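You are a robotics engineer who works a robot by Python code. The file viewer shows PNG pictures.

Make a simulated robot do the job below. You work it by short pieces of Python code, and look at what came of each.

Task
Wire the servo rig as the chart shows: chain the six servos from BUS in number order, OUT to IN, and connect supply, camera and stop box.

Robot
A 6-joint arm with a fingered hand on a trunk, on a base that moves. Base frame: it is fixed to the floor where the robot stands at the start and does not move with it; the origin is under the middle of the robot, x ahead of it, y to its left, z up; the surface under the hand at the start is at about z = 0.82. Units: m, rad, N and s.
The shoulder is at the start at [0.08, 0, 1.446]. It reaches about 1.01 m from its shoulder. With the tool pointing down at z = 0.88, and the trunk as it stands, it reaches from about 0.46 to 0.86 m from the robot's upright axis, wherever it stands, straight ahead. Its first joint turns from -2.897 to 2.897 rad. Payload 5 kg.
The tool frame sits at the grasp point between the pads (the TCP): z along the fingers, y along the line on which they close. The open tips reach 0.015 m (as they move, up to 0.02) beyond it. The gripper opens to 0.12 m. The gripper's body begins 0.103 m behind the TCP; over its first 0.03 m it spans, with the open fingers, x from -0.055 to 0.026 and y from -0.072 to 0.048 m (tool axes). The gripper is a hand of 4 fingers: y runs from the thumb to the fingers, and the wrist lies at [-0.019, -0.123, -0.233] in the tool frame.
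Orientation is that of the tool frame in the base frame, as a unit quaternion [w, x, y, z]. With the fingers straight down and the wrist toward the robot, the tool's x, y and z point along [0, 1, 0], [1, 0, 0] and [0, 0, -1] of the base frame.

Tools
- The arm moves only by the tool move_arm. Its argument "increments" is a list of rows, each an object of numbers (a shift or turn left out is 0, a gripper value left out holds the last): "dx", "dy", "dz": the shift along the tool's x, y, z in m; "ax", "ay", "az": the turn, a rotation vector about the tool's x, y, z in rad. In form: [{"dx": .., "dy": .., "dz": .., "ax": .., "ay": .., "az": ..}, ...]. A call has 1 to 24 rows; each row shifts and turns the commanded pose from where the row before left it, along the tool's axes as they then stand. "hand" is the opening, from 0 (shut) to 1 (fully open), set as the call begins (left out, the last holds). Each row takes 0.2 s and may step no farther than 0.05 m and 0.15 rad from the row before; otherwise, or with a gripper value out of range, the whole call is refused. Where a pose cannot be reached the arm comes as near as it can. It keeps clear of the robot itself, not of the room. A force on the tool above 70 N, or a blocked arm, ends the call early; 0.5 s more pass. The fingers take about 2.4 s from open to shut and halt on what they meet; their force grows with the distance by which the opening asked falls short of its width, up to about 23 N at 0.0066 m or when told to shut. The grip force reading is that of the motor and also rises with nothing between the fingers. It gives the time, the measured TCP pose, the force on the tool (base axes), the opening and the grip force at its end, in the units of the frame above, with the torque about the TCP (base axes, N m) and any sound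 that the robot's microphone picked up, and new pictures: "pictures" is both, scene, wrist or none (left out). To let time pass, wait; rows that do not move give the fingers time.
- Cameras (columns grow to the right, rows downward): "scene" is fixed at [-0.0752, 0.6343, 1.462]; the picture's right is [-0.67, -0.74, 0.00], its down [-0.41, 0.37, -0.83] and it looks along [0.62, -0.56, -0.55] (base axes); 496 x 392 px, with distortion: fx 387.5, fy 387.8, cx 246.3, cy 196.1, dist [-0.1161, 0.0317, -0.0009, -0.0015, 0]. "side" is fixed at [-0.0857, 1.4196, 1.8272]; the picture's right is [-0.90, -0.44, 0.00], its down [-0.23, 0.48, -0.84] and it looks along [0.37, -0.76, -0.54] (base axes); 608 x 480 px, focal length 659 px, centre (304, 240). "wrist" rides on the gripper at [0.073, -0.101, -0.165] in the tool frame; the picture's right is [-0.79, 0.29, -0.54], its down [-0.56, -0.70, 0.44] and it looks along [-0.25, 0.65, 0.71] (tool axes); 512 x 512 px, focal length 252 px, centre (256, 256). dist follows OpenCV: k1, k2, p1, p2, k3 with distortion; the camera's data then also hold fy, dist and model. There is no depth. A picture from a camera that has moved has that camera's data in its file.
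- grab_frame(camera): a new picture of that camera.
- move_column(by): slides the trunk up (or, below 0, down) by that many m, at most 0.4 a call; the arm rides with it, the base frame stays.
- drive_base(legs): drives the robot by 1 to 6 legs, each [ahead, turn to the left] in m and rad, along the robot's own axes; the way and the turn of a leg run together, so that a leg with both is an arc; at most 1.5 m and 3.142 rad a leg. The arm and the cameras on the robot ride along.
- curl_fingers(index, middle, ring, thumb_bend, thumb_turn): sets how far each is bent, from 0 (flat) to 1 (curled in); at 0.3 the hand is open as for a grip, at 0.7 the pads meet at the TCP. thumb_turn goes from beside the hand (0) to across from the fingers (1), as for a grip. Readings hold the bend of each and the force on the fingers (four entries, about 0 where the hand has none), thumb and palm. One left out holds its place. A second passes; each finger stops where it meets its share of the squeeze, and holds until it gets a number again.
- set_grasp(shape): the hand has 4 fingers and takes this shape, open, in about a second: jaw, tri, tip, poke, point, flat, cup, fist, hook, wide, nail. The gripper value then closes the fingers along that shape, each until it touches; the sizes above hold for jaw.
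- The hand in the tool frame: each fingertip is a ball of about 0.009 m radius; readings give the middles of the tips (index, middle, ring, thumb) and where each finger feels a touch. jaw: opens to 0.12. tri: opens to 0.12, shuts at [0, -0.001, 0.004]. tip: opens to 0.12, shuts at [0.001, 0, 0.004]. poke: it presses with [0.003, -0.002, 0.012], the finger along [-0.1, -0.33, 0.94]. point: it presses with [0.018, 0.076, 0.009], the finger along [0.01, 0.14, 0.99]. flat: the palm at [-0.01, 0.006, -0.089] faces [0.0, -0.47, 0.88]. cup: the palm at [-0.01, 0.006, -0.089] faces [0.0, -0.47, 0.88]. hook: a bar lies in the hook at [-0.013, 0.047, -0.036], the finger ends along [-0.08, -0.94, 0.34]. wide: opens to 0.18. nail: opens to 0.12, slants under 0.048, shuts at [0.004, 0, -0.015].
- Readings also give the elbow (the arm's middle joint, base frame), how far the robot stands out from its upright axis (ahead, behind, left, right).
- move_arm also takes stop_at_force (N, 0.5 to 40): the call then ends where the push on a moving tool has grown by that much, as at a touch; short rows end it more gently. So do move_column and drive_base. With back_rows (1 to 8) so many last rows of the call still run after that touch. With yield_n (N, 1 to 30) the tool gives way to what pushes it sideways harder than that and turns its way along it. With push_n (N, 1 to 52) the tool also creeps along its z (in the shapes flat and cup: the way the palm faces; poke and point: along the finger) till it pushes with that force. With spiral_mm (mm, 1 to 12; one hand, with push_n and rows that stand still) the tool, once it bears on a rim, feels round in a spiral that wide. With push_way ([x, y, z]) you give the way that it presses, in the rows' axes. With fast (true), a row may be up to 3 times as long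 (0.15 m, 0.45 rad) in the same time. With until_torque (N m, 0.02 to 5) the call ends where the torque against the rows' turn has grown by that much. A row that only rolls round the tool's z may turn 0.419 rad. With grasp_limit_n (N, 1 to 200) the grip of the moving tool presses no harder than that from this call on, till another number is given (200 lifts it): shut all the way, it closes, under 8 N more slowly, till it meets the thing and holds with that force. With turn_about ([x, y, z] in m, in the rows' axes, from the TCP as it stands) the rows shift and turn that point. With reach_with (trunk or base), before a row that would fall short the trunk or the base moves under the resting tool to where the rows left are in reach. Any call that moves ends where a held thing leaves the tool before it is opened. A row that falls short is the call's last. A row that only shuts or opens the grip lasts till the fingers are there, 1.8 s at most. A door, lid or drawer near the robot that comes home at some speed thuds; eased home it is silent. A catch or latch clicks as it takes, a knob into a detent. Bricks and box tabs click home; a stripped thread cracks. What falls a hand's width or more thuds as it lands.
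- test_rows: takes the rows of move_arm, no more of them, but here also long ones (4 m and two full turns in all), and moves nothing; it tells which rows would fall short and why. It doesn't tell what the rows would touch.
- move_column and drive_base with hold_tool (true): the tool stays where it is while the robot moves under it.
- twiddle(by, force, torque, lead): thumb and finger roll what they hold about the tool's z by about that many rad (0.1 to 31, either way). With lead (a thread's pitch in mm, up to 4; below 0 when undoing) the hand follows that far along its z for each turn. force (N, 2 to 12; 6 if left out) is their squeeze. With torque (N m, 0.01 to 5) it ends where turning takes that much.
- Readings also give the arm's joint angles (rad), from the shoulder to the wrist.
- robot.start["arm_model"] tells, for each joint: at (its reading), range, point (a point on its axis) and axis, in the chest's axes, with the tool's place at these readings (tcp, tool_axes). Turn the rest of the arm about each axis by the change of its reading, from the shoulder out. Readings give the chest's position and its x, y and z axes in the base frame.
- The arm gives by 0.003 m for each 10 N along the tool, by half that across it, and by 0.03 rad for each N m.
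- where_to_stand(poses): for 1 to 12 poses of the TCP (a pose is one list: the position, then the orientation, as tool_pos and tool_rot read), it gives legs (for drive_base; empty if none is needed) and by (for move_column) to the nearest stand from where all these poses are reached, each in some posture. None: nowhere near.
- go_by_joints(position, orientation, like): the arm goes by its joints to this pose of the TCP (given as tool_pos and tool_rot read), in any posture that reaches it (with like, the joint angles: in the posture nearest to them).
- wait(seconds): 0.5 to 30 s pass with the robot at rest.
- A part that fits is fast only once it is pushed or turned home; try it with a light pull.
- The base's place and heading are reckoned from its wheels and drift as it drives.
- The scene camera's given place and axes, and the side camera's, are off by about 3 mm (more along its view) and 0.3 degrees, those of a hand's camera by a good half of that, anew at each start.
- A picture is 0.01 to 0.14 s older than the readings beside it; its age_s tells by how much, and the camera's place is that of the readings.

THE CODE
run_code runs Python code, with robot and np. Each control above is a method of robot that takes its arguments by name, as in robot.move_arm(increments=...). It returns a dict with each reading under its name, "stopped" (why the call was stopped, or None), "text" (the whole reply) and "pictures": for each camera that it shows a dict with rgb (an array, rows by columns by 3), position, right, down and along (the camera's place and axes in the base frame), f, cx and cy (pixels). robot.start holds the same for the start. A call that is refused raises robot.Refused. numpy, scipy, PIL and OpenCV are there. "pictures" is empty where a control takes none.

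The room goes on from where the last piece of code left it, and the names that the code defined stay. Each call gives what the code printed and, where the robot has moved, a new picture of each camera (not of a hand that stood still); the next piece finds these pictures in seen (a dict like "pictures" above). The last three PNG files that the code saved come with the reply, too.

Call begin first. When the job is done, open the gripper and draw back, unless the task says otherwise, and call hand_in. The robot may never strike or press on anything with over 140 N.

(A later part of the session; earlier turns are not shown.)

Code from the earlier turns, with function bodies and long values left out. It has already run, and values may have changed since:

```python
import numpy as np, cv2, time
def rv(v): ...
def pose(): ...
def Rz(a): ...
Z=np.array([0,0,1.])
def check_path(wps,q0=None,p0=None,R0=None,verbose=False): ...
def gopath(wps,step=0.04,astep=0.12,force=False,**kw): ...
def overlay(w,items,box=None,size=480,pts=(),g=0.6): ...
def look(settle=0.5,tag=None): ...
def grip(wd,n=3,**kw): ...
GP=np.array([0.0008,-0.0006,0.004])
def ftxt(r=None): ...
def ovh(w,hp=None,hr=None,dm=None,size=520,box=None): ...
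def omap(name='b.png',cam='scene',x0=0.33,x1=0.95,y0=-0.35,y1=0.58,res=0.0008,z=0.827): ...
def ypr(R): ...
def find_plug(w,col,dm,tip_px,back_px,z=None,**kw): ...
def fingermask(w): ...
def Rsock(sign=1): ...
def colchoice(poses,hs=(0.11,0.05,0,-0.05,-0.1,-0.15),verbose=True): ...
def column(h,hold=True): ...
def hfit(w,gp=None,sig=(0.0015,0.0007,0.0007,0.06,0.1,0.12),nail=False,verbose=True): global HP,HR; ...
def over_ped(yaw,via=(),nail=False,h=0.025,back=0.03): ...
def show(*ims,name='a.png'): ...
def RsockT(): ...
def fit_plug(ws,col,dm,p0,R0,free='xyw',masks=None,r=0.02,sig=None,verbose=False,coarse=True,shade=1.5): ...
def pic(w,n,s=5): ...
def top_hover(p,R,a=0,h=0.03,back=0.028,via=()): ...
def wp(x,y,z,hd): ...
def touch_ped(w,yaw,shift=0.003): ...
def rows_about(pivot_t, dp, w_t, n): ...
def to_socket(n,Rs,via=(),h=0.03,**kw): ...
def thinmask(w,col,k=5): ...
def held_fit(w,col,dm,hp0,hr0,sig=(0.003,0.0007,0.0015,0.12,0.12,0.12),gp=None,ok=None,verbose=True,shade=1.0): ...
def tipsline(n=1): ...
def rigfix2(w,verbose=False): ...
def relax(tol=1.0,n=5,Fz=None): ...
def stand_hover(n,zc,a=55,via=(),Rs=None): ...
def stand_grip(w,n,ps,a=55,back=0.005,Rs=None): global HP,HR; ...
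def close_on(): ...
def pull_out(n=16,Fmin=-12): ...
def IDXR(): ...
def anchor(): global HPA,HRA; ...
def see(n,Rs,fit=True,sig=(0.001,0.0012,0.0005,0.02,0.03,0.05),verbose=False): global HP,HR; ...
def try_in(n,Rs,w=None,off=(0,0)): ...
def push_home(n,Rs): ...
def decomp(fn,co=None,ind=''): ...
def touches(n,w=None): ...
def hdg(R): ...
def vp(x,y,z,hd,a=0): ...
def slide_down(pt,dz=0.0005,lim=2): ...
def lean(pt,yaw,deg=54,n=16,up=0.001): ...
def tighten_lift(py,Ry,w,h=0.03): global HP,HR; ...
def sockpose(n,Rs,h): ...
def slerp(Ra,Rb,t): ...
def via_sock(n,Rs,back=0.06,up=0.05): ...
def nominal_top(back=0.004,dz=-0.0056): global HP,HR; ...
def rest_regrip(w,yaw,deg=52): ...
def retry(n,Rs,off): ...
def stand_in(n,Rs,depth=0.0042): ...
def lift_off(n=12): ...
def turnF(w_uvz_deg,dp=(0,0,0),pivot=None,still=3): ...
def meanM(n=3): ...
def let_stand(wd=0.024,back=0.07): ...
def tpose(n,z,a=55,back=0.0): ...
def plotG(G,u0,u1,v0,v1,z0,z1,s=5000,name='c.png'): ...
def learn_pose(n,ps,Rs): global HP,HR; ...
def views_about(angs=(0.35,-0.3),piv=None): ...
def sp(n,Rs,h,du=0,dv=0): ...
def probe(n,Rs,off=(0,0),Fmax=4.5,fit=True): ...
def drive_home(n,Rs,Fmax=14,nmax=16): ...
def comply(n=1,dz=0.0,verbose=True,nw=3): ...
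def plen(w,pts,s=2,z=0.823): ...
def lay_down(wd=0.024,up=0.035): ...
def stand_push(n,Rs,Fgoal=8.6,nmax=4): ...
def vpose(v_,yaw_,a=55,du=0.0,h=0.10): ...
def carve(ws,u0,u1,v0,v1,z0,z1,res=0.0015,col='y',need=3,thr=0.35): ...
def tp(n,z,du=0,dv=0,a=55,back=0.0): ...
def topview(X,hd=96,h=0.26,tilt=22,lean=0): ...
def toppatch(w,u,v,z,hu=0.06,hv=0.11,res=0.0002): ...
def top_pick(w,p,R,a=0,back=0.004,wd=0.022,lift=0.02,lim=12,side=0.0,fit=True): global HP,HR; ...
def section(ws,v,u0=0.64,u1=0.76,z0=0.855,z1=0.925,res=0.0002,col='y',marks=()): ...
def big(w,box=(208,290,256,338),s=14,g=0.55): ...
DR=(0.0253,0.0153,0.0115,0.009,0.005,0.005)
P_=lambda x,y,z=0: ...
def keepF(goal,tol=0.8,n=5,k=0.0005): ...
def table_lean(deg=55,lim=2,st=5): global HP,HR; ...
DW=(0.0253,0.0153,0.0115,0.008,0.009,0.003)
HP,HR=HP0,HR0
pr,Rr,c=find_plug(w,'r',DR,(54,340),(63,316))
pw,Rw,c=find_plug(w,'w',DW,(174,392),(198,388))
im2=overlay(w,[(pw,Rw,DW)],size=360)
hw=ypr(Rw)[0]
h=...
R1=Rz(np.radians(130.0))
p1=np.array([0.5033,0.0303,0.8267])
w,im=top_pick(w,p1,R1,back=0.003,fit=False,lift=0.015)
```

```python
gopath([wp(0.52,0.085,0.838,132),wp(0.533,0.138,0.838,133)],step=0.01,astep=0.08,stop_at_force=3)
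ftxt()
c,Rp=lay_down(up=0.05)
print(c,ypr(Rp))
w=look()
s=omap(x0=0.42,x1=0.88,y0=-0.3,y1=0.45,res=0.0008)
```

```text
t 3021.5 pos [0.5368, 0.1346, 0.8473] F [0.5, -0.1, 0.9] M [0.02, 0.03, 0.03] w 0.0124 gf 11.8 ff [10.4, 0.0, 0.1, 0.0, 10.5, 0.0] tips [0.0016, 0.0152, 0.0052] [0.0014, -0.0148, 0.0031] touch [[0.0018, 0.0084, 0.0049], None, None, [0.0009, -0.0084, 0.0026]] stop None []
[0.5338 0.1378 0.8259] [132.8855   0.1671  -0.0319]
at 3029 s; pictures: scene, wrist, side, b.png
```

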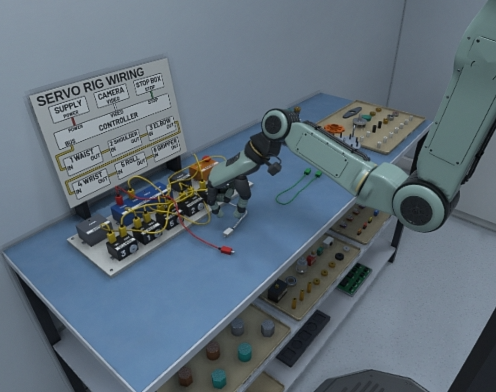

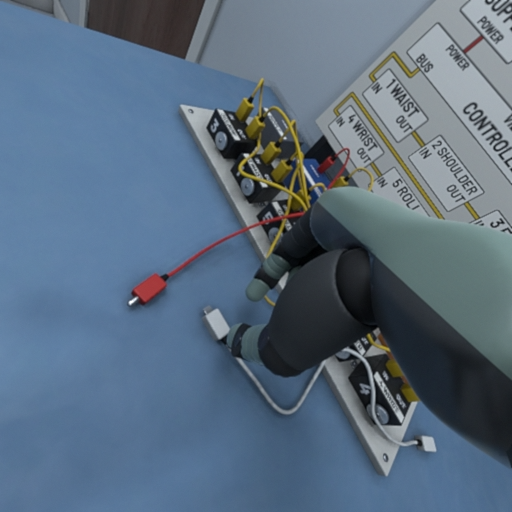

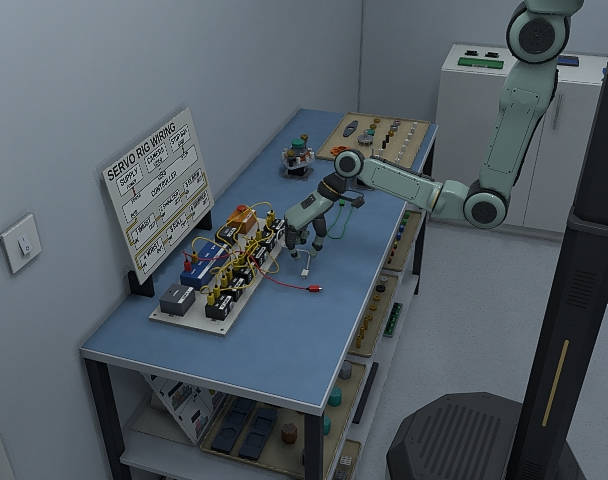

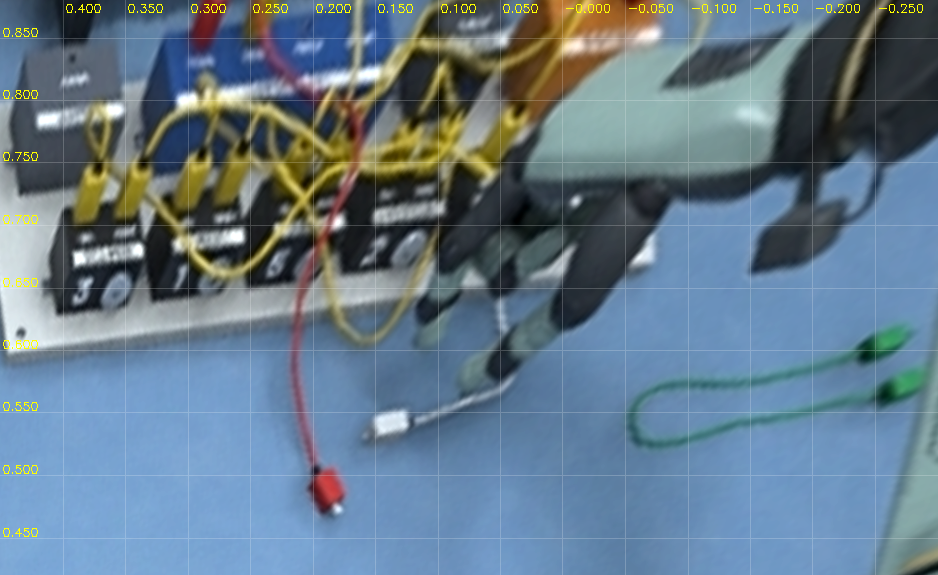

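```python
gopath([vp(0.535,0.10,0.885,120)],step=0.02)
w=look()
pw,Rw,c=fit_plug([w],'w',DW,np.array([0.542,0.138,0.8267]),Rz(np.radians(108)),masks=[fingermask(w)]); print(pw,ypr(Rw),c)
PED=(pw,Rw); PEDCOL='w'
im1=overlay(w,[(pw,Rw,DW)],size=360)
COL='r'; DM=DR
w,p1,R1,im=top_hover(pr,Rr,via=[vp(0.52,0.17,0.885,165)])
show(im1,im,w['rgb'])
```

```text
[0.5355 0.1401 0.8267] [101.8642  -0.       0.    ] 56.133329071692984
plug [0.4863 0.1863 0.8267] [-152.1   -0.     0. ] moved 2.9 cost 42
at 3034 s; pictures: scene, wrist, side, a.png
```

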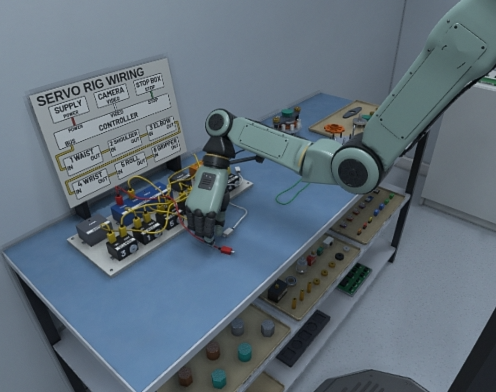

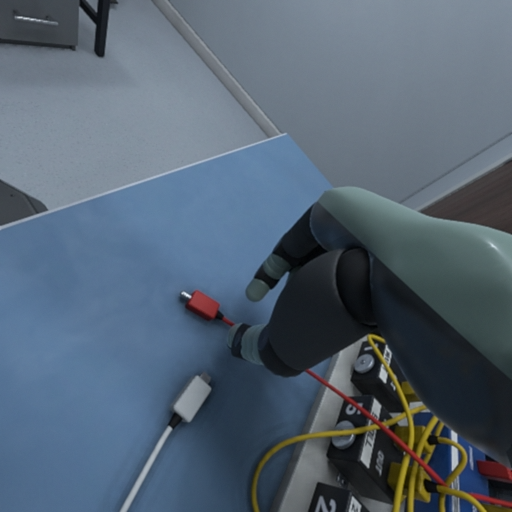

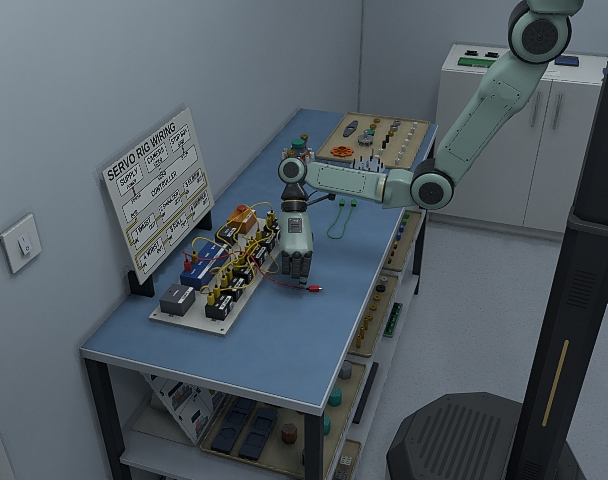

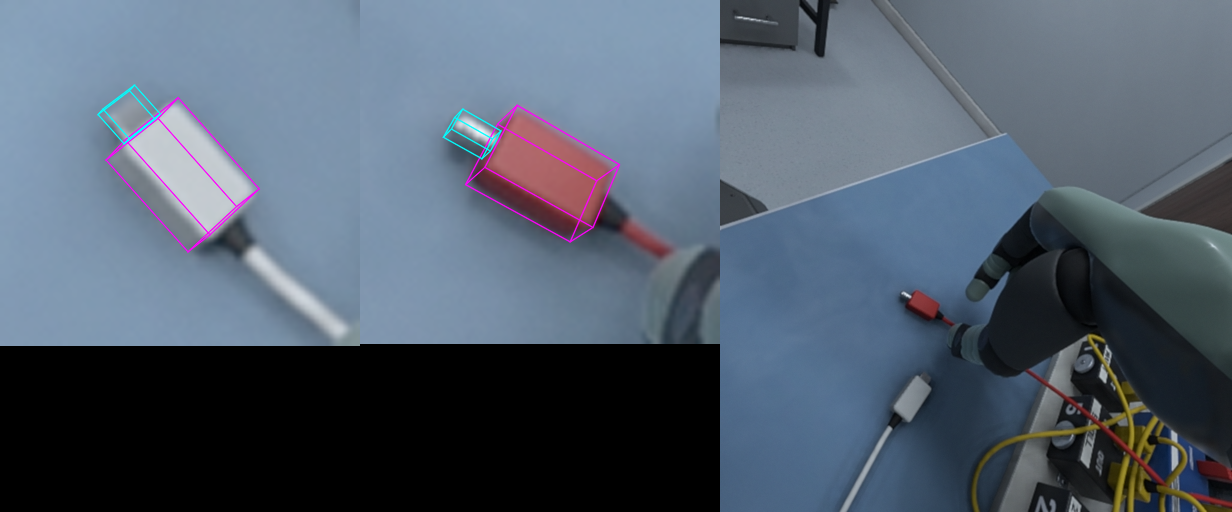

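```python
w,im=top_pick(w,p1,R1,back=0.004,lift=0.025)
show(im,w['rgb'])
```

```text
refit moved 1.1 cost 146
plug centre from pinch [ 3.4  1.5 -5.4] pinch height 11.2 ff [2.5, 0.0, 0.0, 0.0, 0.0, 0.1]
t 3047.8 pos [0.4876, 0.1898, 0.8592] F [-0.27, 0.15, -0.25] M [0.0, -0.01, -0.03] w 0.0127 gf 11.7 ff [10.3, 0.0, 0.1, 0.0, 10.3, 0.1] tips [0.0019, 0.016, 0.0051] [0.0004, -0.014, 0.0027] touch [[0.0021, 0.0097, 0.0045], None, None, [-0.0012, -0.007, 0.0028]] stop None []
held mm [-1.77 -0.35  0.31] deg [-0.  -0.9 -0.3] cost 183
at 3048 s; pictures: scene, wrist, side, a.png
```

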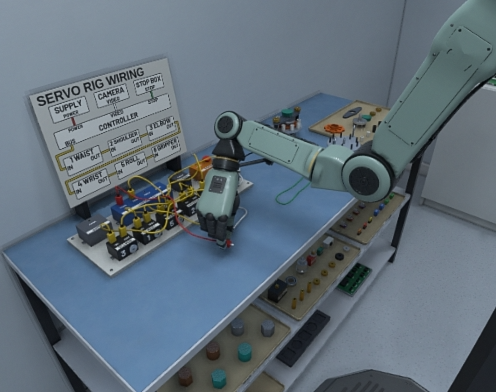

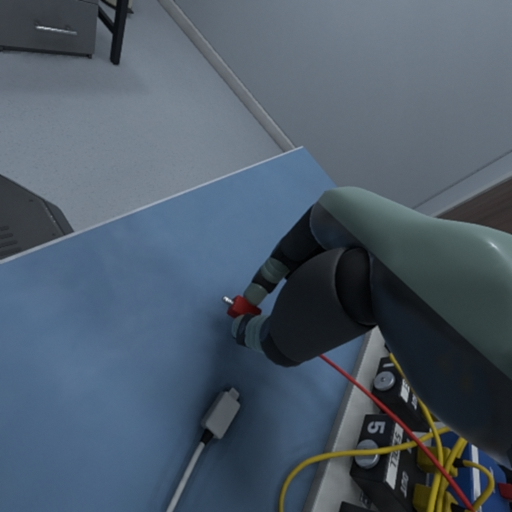

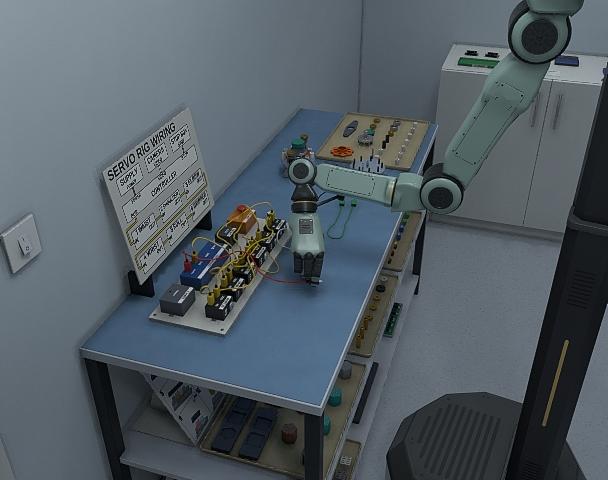

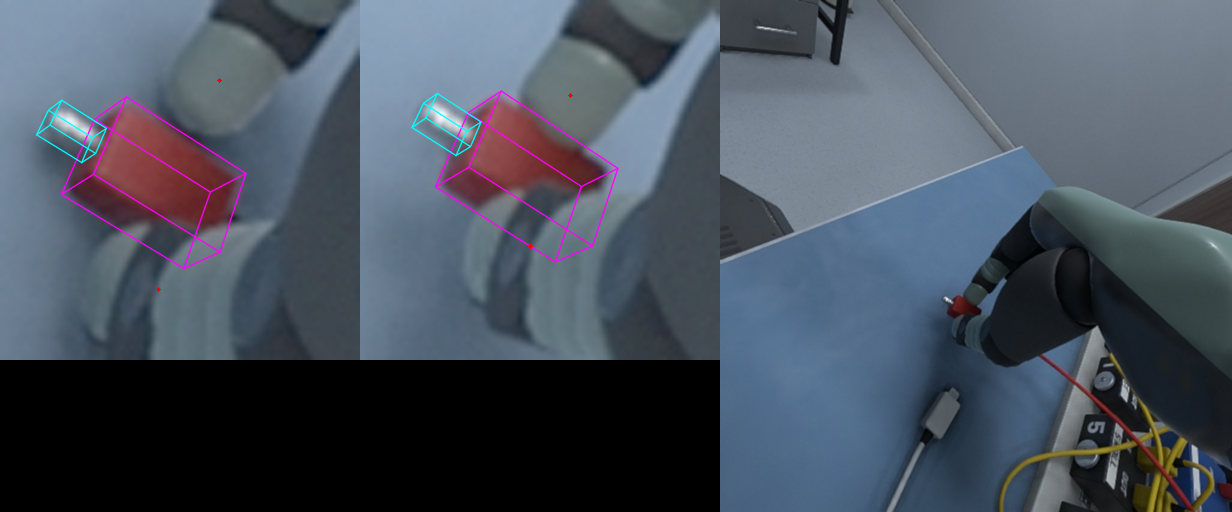

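```python
print((HR.T@(HP-GP)*1000).round(1))
c,Rp=lay_down(up=0.025)
w,p1,R1,im0=top_hover(np.array([c[0],c[1],0.8267]),Rz(np.radians(ypr(Rp)[0])))
w,im=top_pick(w,p1,R1,back=0.0062,lift=0.025,side=0.0)
print((HR.T@(HP-GP)*1000).round(1))
show(im0,im)
```

```text
[ 1.6 -0.7 -5.1]
plug [0.4884 0.1891 0.8267] [-158.3   -0.     0. ] moved 2.8 cost 42
refit moved 0.3 cost 143
plug centre from pinch [ 5.4  1.4 -5.3] pinch height 11.0 ff [2.3, 0.0, 0.0, 0.0, 0.3, 0.0]
t 3069.9 pos [0.4933, 0.1931, 0.8585] F [-0.34, 0.25, -0.1] M [0.0, 0.01, 0.02] w 0.01 gf 11.9 ff [11.6, 0.1, 0.0, 0.1, 11.7, 0.1] tips [0.0021, 0.0158, 0.0057] [0.0016, -0.0134, 0.0039] touch [[0.0016, 0.01, 0.0049], None, None, [0.001, -0.0068, 0.0043]] stop None []
held mm [ 1.09 -0.92 -0.08] deg [-0.9  0.5  2.2] cost 223
[ 6.5 -1.3 -5.4]
at 3070 s; pictures: scene, wrist, side, a.png
```

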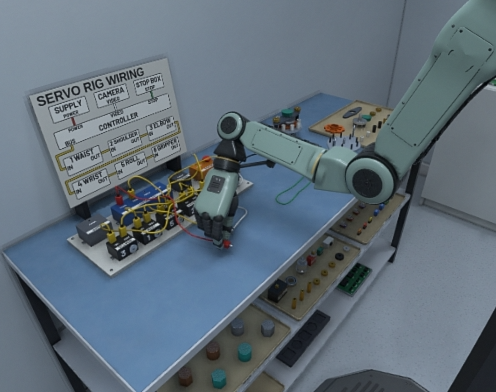

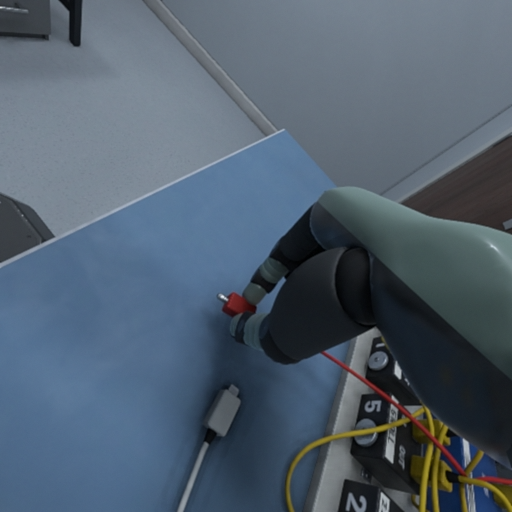

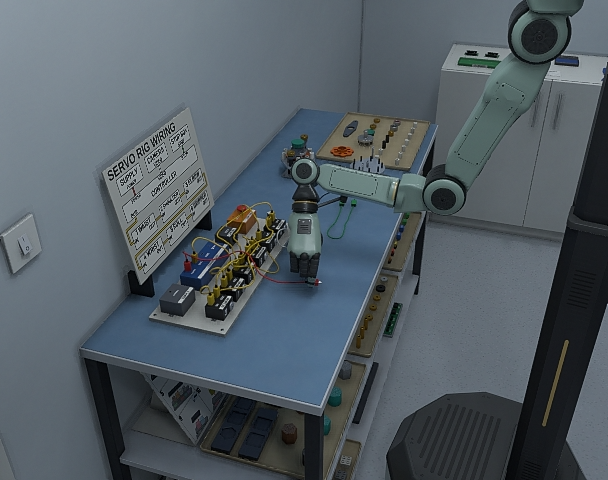

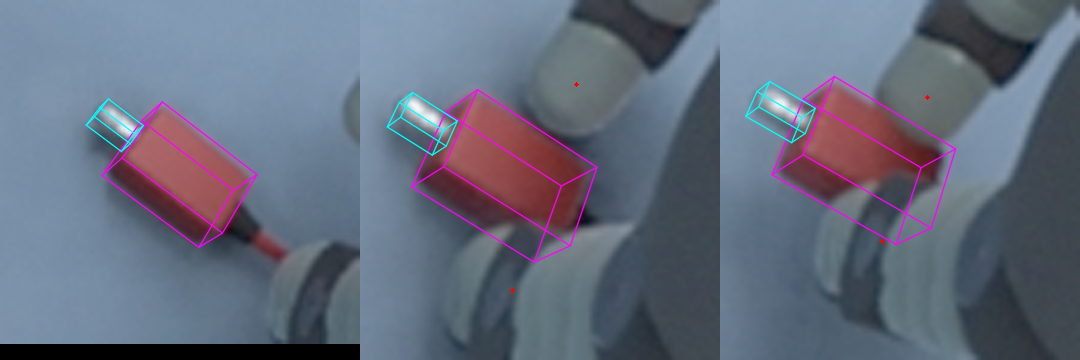

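```python
gopath([wp(0.525,0.19,0.86,165),wp(0.54,0.165,0.86,130)],step=0.012,astep=0.08,stop_at_force=2.5)
ftxt()
yaw=np.radians(107)
w,im=over_ped(yaw,h=0.02,back=0.012)
ftxt()
show(im,w['rgb'])
```

```text
t 3073.8 pos [0.5443, 0.159, 0.8708] F [0.2, -0.3, -0.3] M [0.0, 0.02, 0.03] w 0.01 gf 11.8 ff [11.6, 0.0, 0.0, 0.0, 11.6, 0.2] tips [0.0021, 0.0158, 0.0057] [0.0016, -0.0134, 0.0039] touch [[0.0021, 0.01, 0.0045], None, None, [0.0016, -0.0065, 0.004]] stop None []
held mm [-0.04  0.12 -0.26] deg [-0.9 -0.1  0.6] cost 79
ped [0.5357 0.1414 0.8267] 105.1 moved 1.3 mm cost 88
t 3075.9 pos [0.5407, 0.1225, 0.8674] F [-0.13, -0.08, -0.18] M [0.0, 0.0, 0.01] w 0.0099 gf 12.1 ff [11.8, 0.0, 0.0, 0.0, 11.7, 0.0] tips [0.0015, 0.0154, 0.0047] [0.0016, -0.0134, 0.0039] touch [[0.0014, 0.0092, 0.0055], None, None, [0.0012, -0.0058, 0.0039]] stop None []
at 3076 s; pictures: scene, wrist, side, a.png
```

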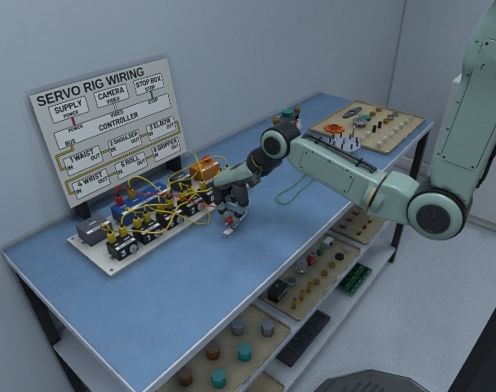

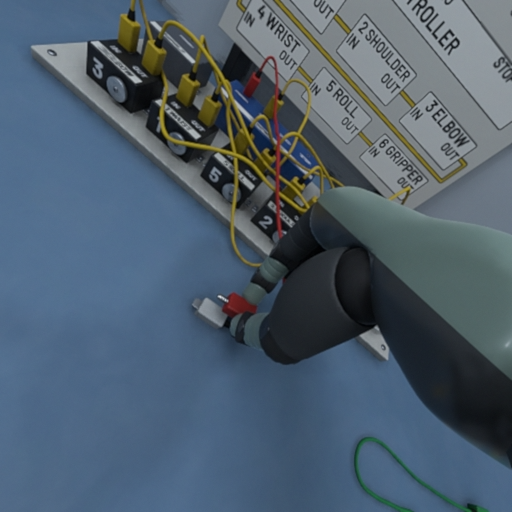

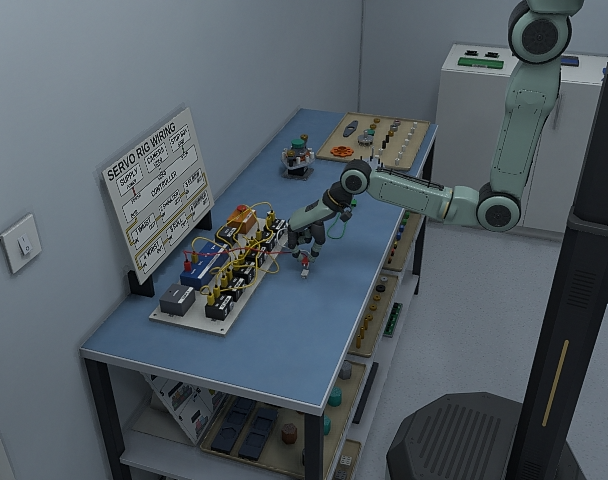

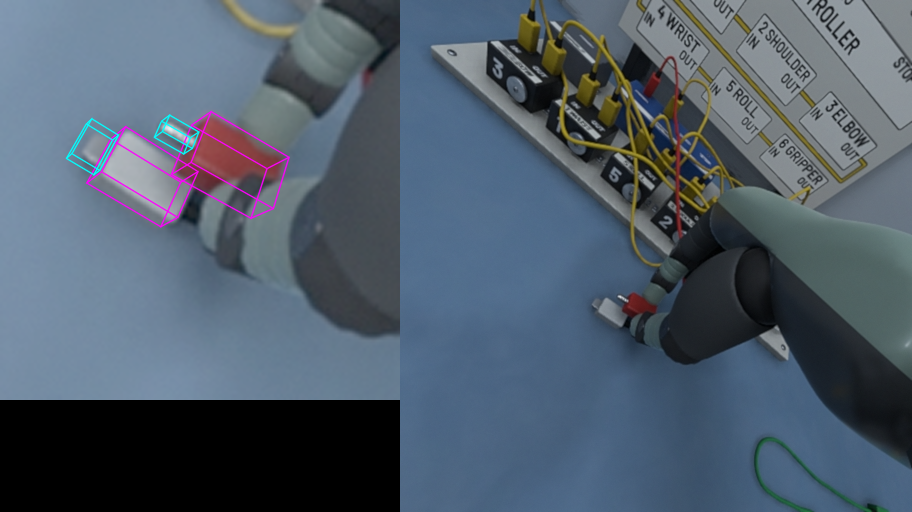

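```python
yaw=np.radians(107)
w,pt,im1=touch_ped(w,yaw,shift=0.004)
slide_down(pt)
w=look(); ftxt()
show(im1,overlay(w,[(pt,Rz(yaw),DM)],(205,275,285,355),size=360),w['rgb'])
```

```text
set down at [0.2 0.5 0. ] [11.7, 0.0, 0.0, 0.0, 11.7, 0.0]
slide 1.5/5.1 2.2/3.8 0.9/3.4 1.3/2.8 1.7/2.3 2.2/0.9 pinch over centre 0.4 [2.1, 0.1, 0.0, 0.0, 2.0, 0.0]
t 3088.5 pos [0.5361, 0.1398, 0.8431] F [0.44, 0.13, 1.99] M [-0.02, -0.02, 0.0] w 0.011 gf 2.0 ff [2.0, 0.0, 0.0, 0.0, 1.9, 0.0] tips [0.0015, 0.0154, 0.0047] [-0.0001, -0.0142, 0.0038] touch [[0.0009, 0.01, 0.0044], None, None, [0.0013, -0.0068, 0.0023]] stop None []
at 3089 s; pictures: scene, wrist, side, a.png
```

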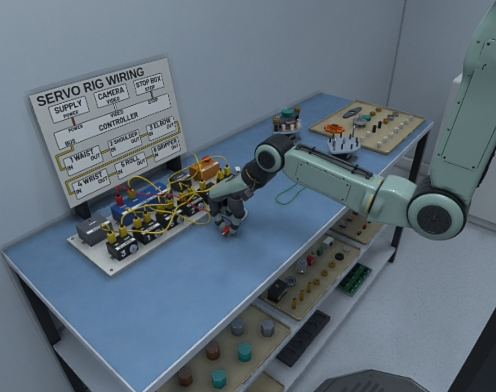

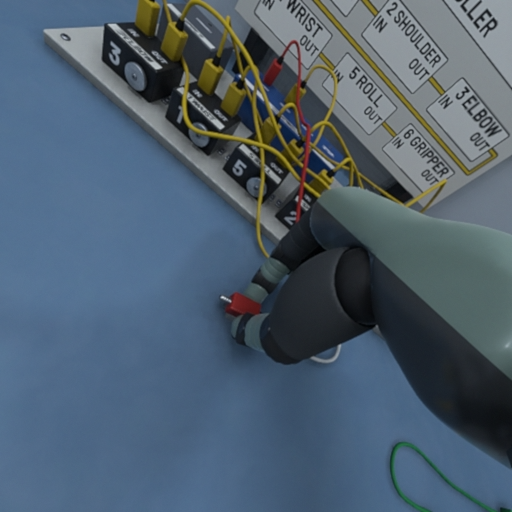

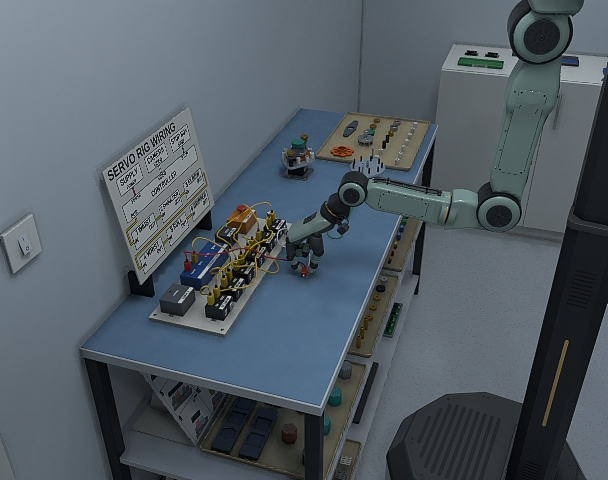

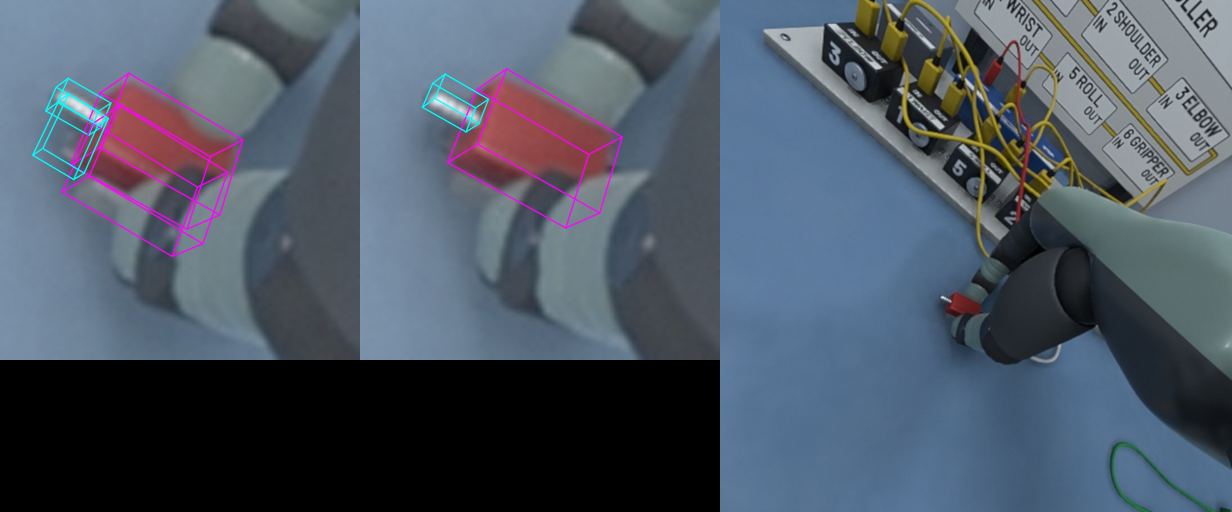

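```python
w,py,Ry,im3=lean(pt,yaw,52)
show(im3,w['rgb'])
```

```text
t 3092.6 pos [0.5367, 0.1383, 0.8398] F [-0.09, -0.39, 0.07] M [-0.01, -0.01, 0.03] w 0.0099 gf 2.1 ff [1.3, 0.0, 0.1, 0.0, 1.3, 0.1] tips [0.0022, 0.0152, 0.0044] [0.0007, -0.0128, 0.0041] touch [[0.0005, 0.01, 0.0043], None, None, [0.0015, -0.0065, 0.0046]] stop None []
on rest [0.5347 0.1476 0.8387] [112.4  -5.3   0. ] cost 55
at 3093 s; pictures: scene, wrist, side, a.png
```

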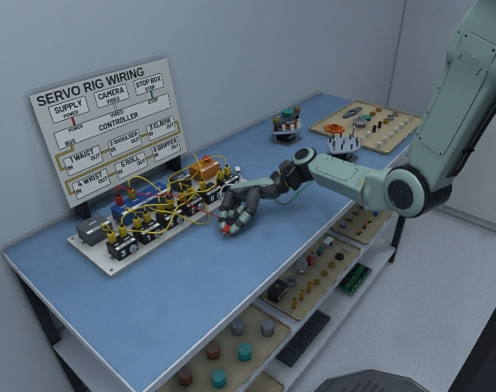

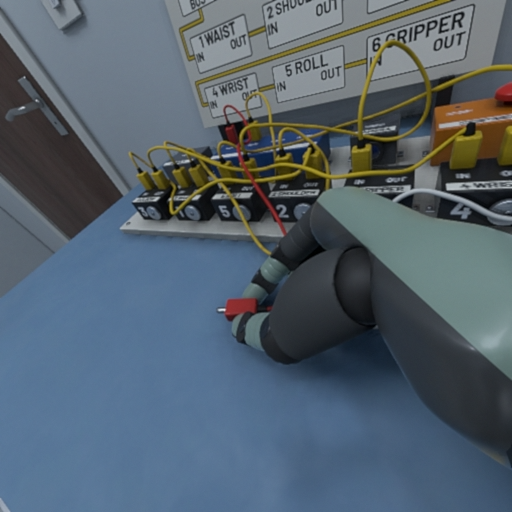

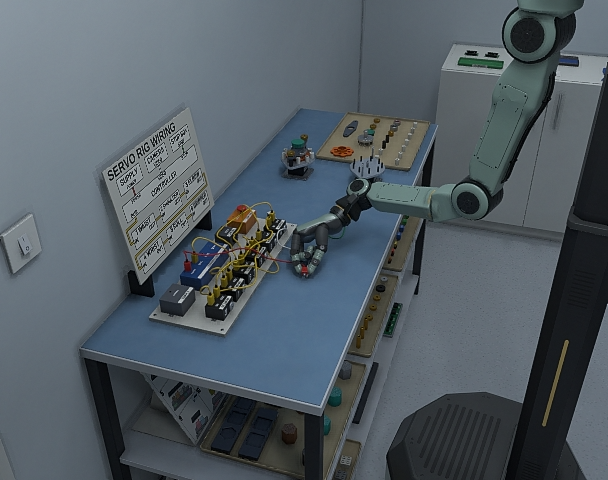

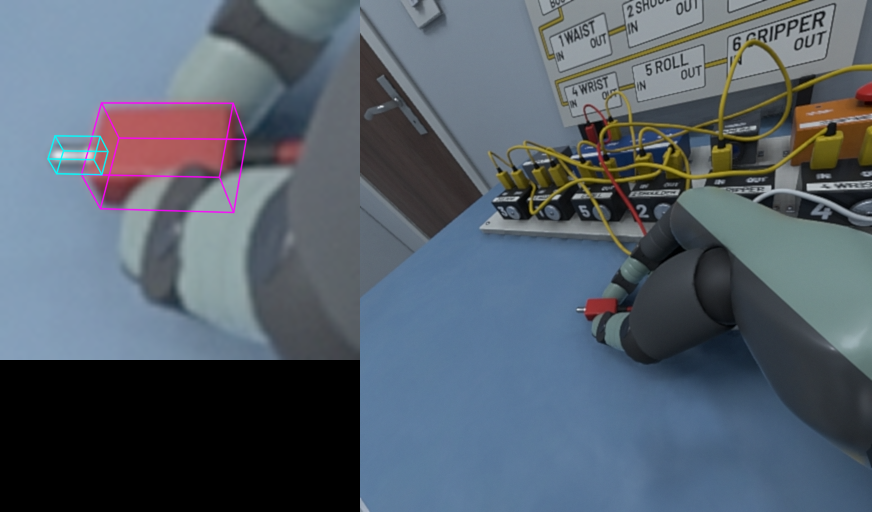

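```python
w=tighten_lift(py,Ry,w); ftxt()
print((HR.T@(HP-GP)*1000).round(1))
n='supP'
for ang in (25,35,45):
    RS=Rz(np.radians(ang))@RsockT()
    print(ang); colchoice([sp(n,RS,0.0),sp(n,RS,0.06),sp(n,RS,0.09,-0.1,-0.03)],hs=(0.03,-0.03,-0.08,-0.12,-0.16))
show(ovh(w,dm=DM,size=360,box=(205,275,285,355)),w['rgb'])
```

```text
centre from pinch [ 7.3 -2.4 -0.7]
held mm [-0.61 -1.81  1.06] deg [-4.  -0.4 -1.2] cost 84
a_rel 46.7 gf 13.8
t 3096.0 pos [0.5361, 0.1363, 0.8713] F [-0.08, -0.16, -0.41] M [-0.03, -0.03, -0.03] w 0.0097 gf 13.8 ff [12.3, 0.0, 0.0, 0.0, 12.3, 0.0] tips [0.0027, 0.0138, 0.0042] [0.0002, -0.0111, 0.0031] touch [[0.0014, 0.0104, 0.003], None, None, [0.0006, -0.0055, 0.0039]] stop None []
[ 6.7 -1.6  0.2]
25
0.03 [-1.2  -0.46  0.81]
-0.03 [-0.46  0.22  0.71]
-0.08 [0.16 0.43 0.63]
-0.12 [0.36 0.54 0.56]
-0.16 [0.49 0.61 0.5 ]
35
0.03 [-0.58  0.24  0.73]
-0.03 [0.24 0.51 0.75]
-0.08 [0.48 0.65 0.72]
-0.12 [0.6  0.74 0.64]
-0.16 [0.7  0.8  0.57]
45
0.03 [0.07 0.48 0.66]
-0.03 [0.48 0.68 0.69]
-0.08 [0.65 0.8  0.73]
-0.12 [0.76 0.88 0.71]
-0.16 [0.84 0.89 0.63]
at 3096 s; pictures: scene, wrist, side, a.png
```

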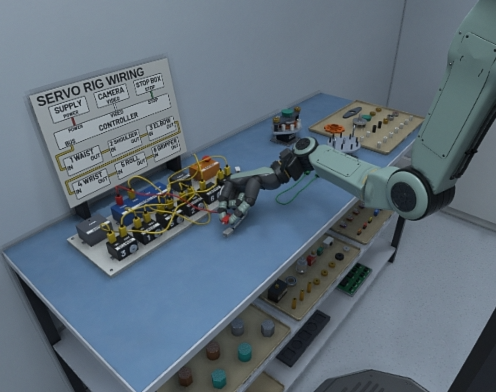

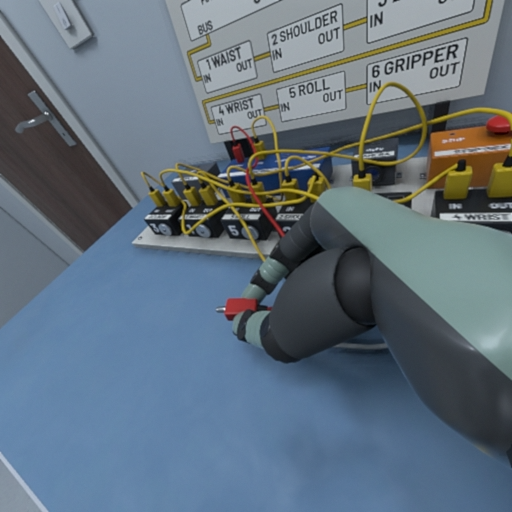

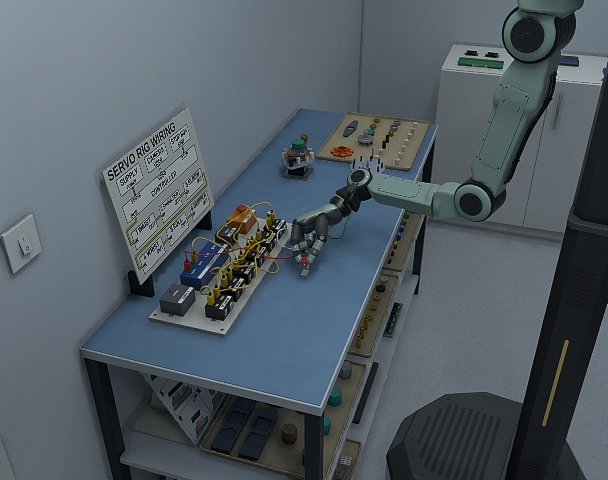

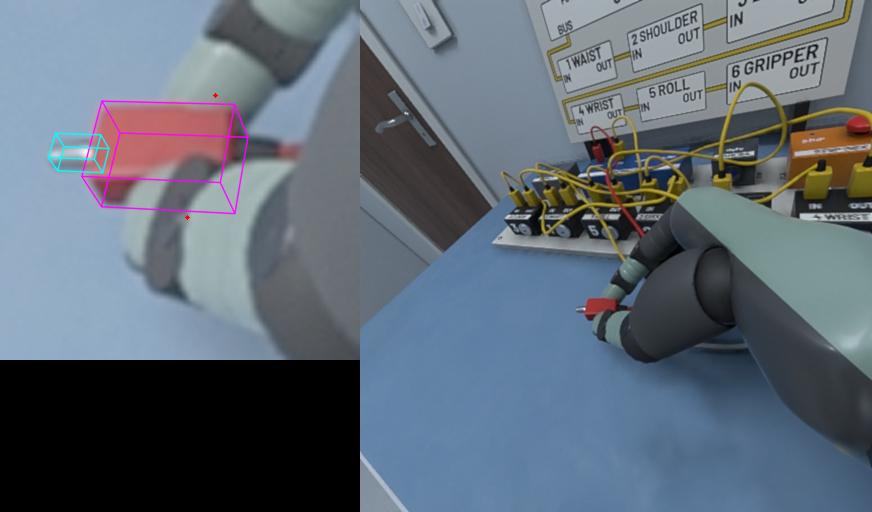

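```python
RS=Rz(np.radians(35))@RsockT()
p,R=pose()
a=wp(0.56,0.17,0.93,115)
e=sp(n,RS,0.10,-0.11,-0.02)
m=((a[0]+e[0])/2+Z*0.02,slerp(a[1],e[1],0.5))
print(check_path([a,m,e]))
gopath([a,m,e],step=0.02,astep=0.1,stop_at_force=3)
ftxt()
column(-0.10)
w=look()
show(ovh(w,dm=DM,size=360,box=(205,275,285,355)),w['rgb'])
```

```text
(1.8307512375971215e-08, np.float64(0.14556991788950385), np.float64(1.006396543363171), array([-0.8141,  0.4491,  0.    ,  1.3572, -0.7991, -1.1174,  0.0309]))
t 3109.3 pos [0.6634, 0.3751, 1.0] F [-1.3, 0.5, 0.3] M [0.04, 0.01, 0.01] w 0.0098 gf 14.0 ff [13.4, 0.0, 0.1, 0.0, 13.0, 0.1] tips [0.0027, 0.0138, 0.0042] [0.0015, -0.0113, 0.003] touch [[0.0025, 0.0109, 0.0046], None, None, [0.0019, -0.005, 0.0035]] stop None []
at 3114 s; pictures: scene, wrist, side, a.png
```

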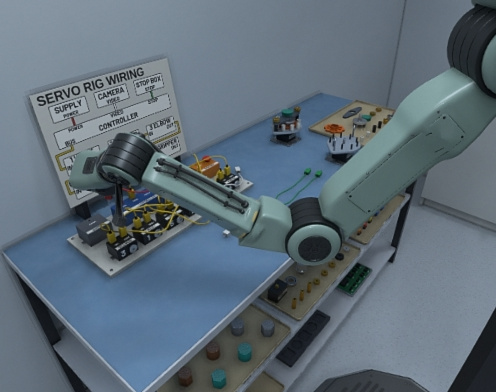

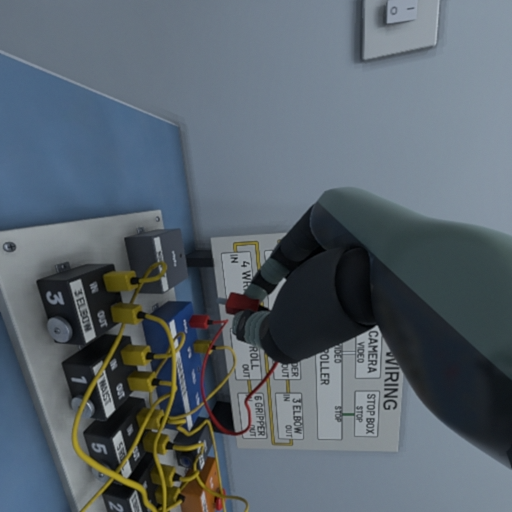

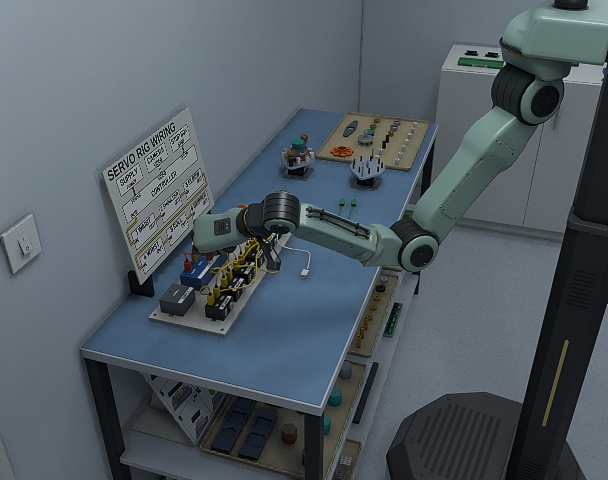

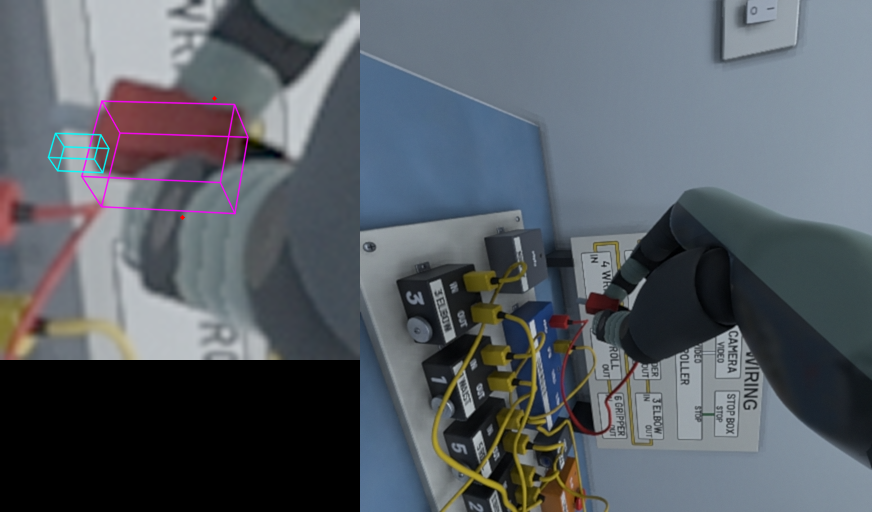

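```python
print(meanM(3))
HP0,HR0=HP.copy(),HR.copy()
# rotate about the pinch as a first guess
for d in (-15,-25):
    Rr_=rv([0,np.radians(-d),0])
    HR=Rr_@HR0; HP=GP+Rr_@(HP0-GP)
    print(d,'a_rel guess',np.degrees(np.arctan2(HR[2,0],HR[0,0])))
    hfit(w,sig=(0.002,0.001,0.002,0.1,0.2,0.15))
    print('a_rel',np.degrees(np.arctan2(HR[2,0],HR[0,0])),(HR.T@(HP-GP)*1000).round(1),HR[:,1].round(2))
show(ovh(w,dm=DM,size=500,box=(205,275,285,355)),big(w,(205,275,285,355),7))
```

```text
(array([0.0105, 0.0793, 0.0333]), array([-0.0056, -0.0227, -0.0035]))
-15 a_rel guess 31.710651429456526
held mm [-1.1   0.18  3.31] deg [-6.1  5.  -7. ] cost 183
a_rel 35.738290442696716 [ 5.3 -1.9  3.4] [-0.1  -0.98  0.17]
-25 a_rel guess 21.710651429456526
held mm [-0.58 -0.22  2.88] deg [-11.8   5.7  -1.5] cost 200
a_rel 27.056605232948083 [ 5.9 -2.4  2.9] [-0.2  -0.95  0.23]
at 3121 s; pictures: scene, wrist, side, a.png
```

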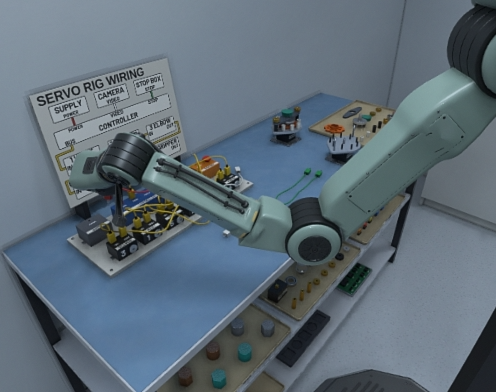

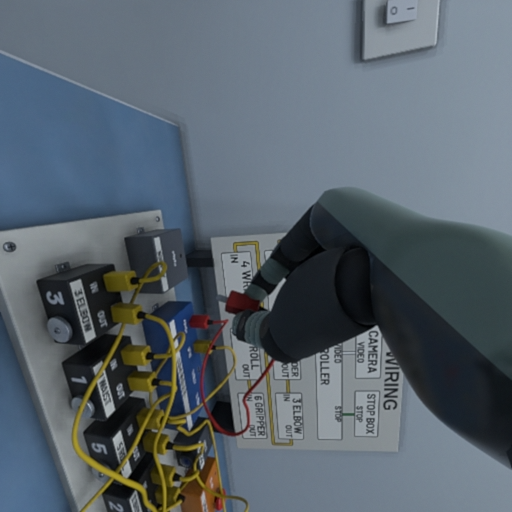

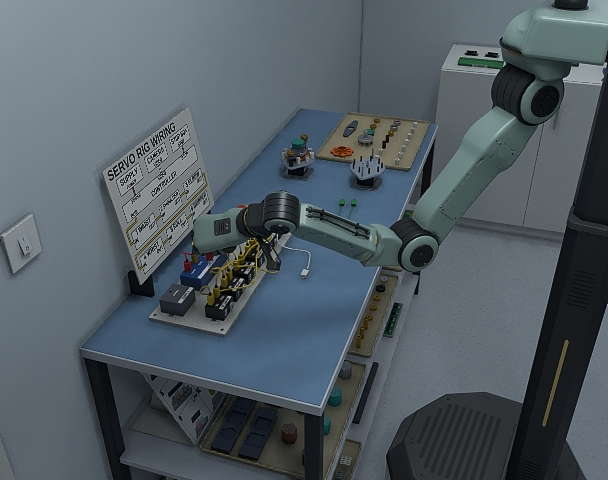

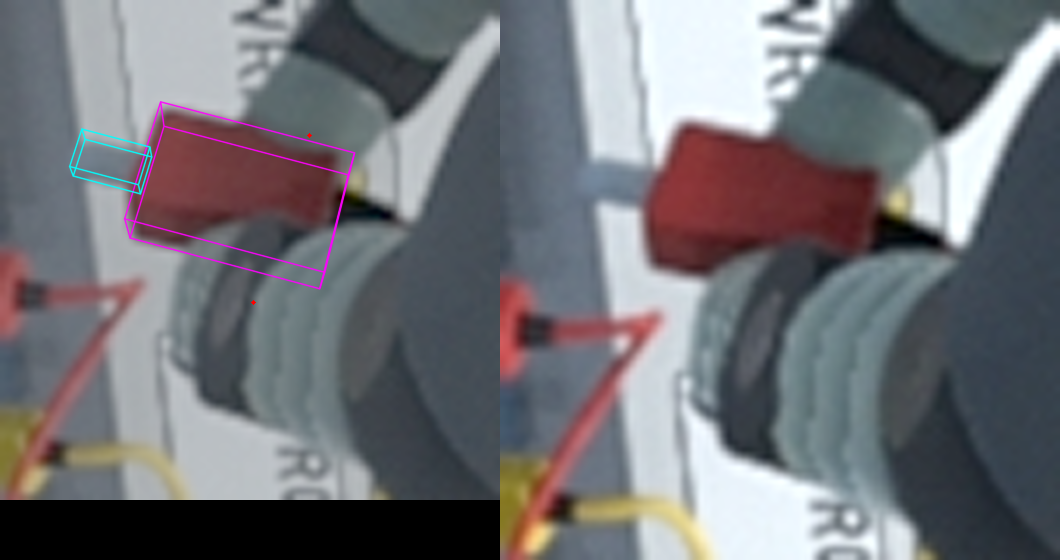

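```python
w2=look()
show(big(w,(205,275,285,345),8),big(w2,(205,275,285,345),8))
decomp(hfit); 
import inspect
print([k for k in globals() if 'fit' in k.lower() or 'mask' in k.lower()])
```

```text
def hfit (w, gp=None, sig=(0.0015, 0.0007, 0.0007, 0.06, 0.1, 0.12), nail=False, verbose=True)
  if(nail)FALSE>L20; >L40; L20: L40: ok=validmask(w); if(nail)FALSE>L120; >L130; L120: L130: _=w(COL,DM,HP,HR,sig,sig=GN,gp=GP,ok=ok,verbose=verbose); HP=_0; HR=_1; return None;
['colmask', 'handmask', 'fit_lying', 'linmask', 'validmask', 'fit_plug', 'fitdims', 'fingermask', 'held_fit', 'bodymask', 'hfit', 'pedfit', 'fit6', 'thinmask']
at 3126 s; pictures: scene, wrist, side, a.png
```

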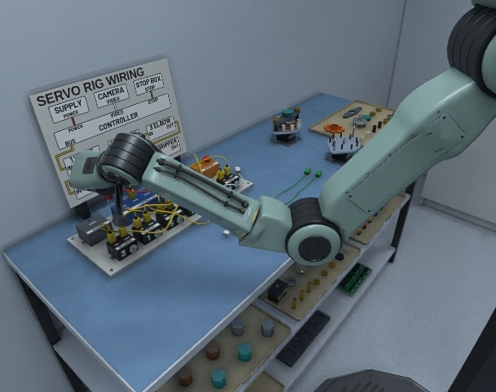

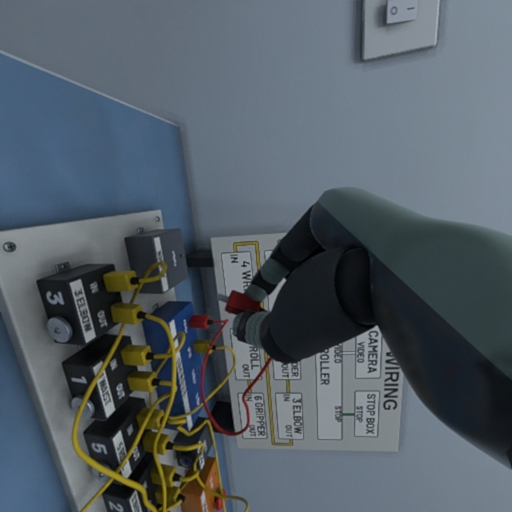

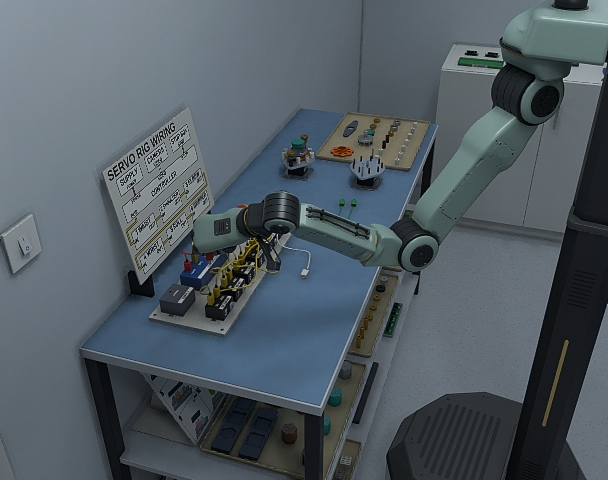

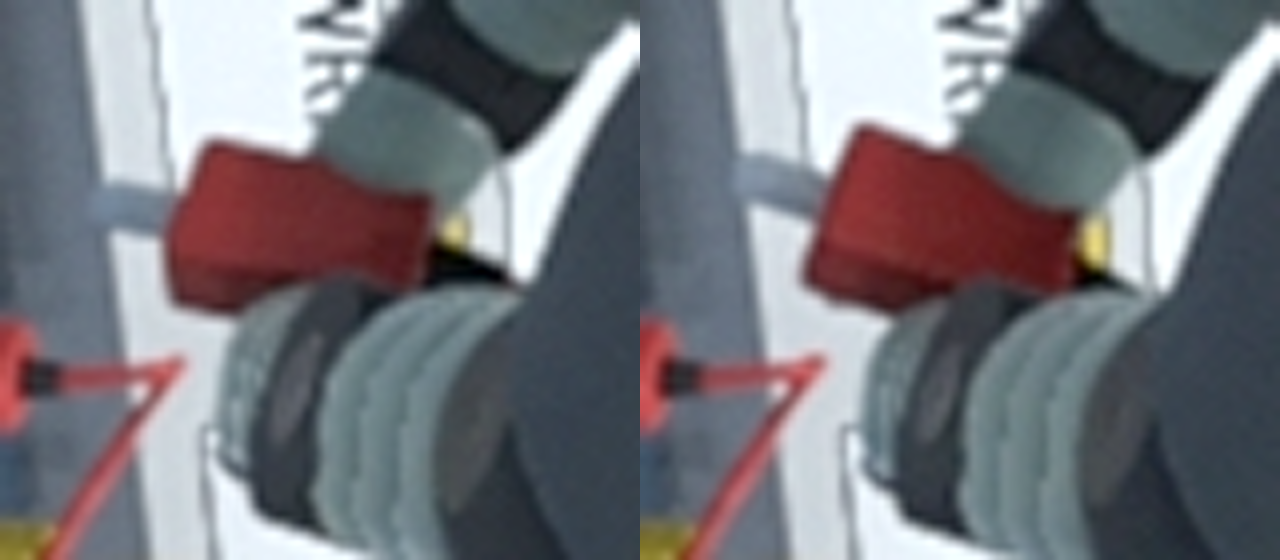

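```python
HP,HR=HP0.copy(),HR0.copy()
RS2=Rz(np.radians(8))@Rsock()
e=sp(n,RS2,0.09,-0.06,0.0)
ck=check_path([e]); print(ck)
if ck[0]<0.002 and ck[2]>0.95:
    gopath([e],step=0.02,astep=0.12)
w=look(); ftxt()
robot.wait(seconds=4); w2=look()
show(big(w,(205,275,285,345),6),big(w2,(205,275,285,345),6),w2['rgb'])
```

```text
(3.5564124304244454e-08, np.float64(0.18301866676206852), np.float64(1.002219739207491), array([-0.4221,  0.5602,  0.    ,  1.532 ,  0.586 , -1.2202, -1.5012]))
t 3132.7 pos [0.7087, 0.3984, 0.9911] F [0.03, 0.08, -0.09] M [0.01, 0.02, -0.03] w 0.0107 gf 14.0 ff [12.8, 0.1, 0.0, 0.1, 12.7, 0.0] tips [0.0014, 0.014, 0.0038] [0.0003, -0.0121, 0.0024] touch [[0.0017, 0.0115, 0.0037], None, None, [0.0016, -0.0046, 0.003]] stop None []
at 3139 s; pictures: scene, wrist, side, a.png
```

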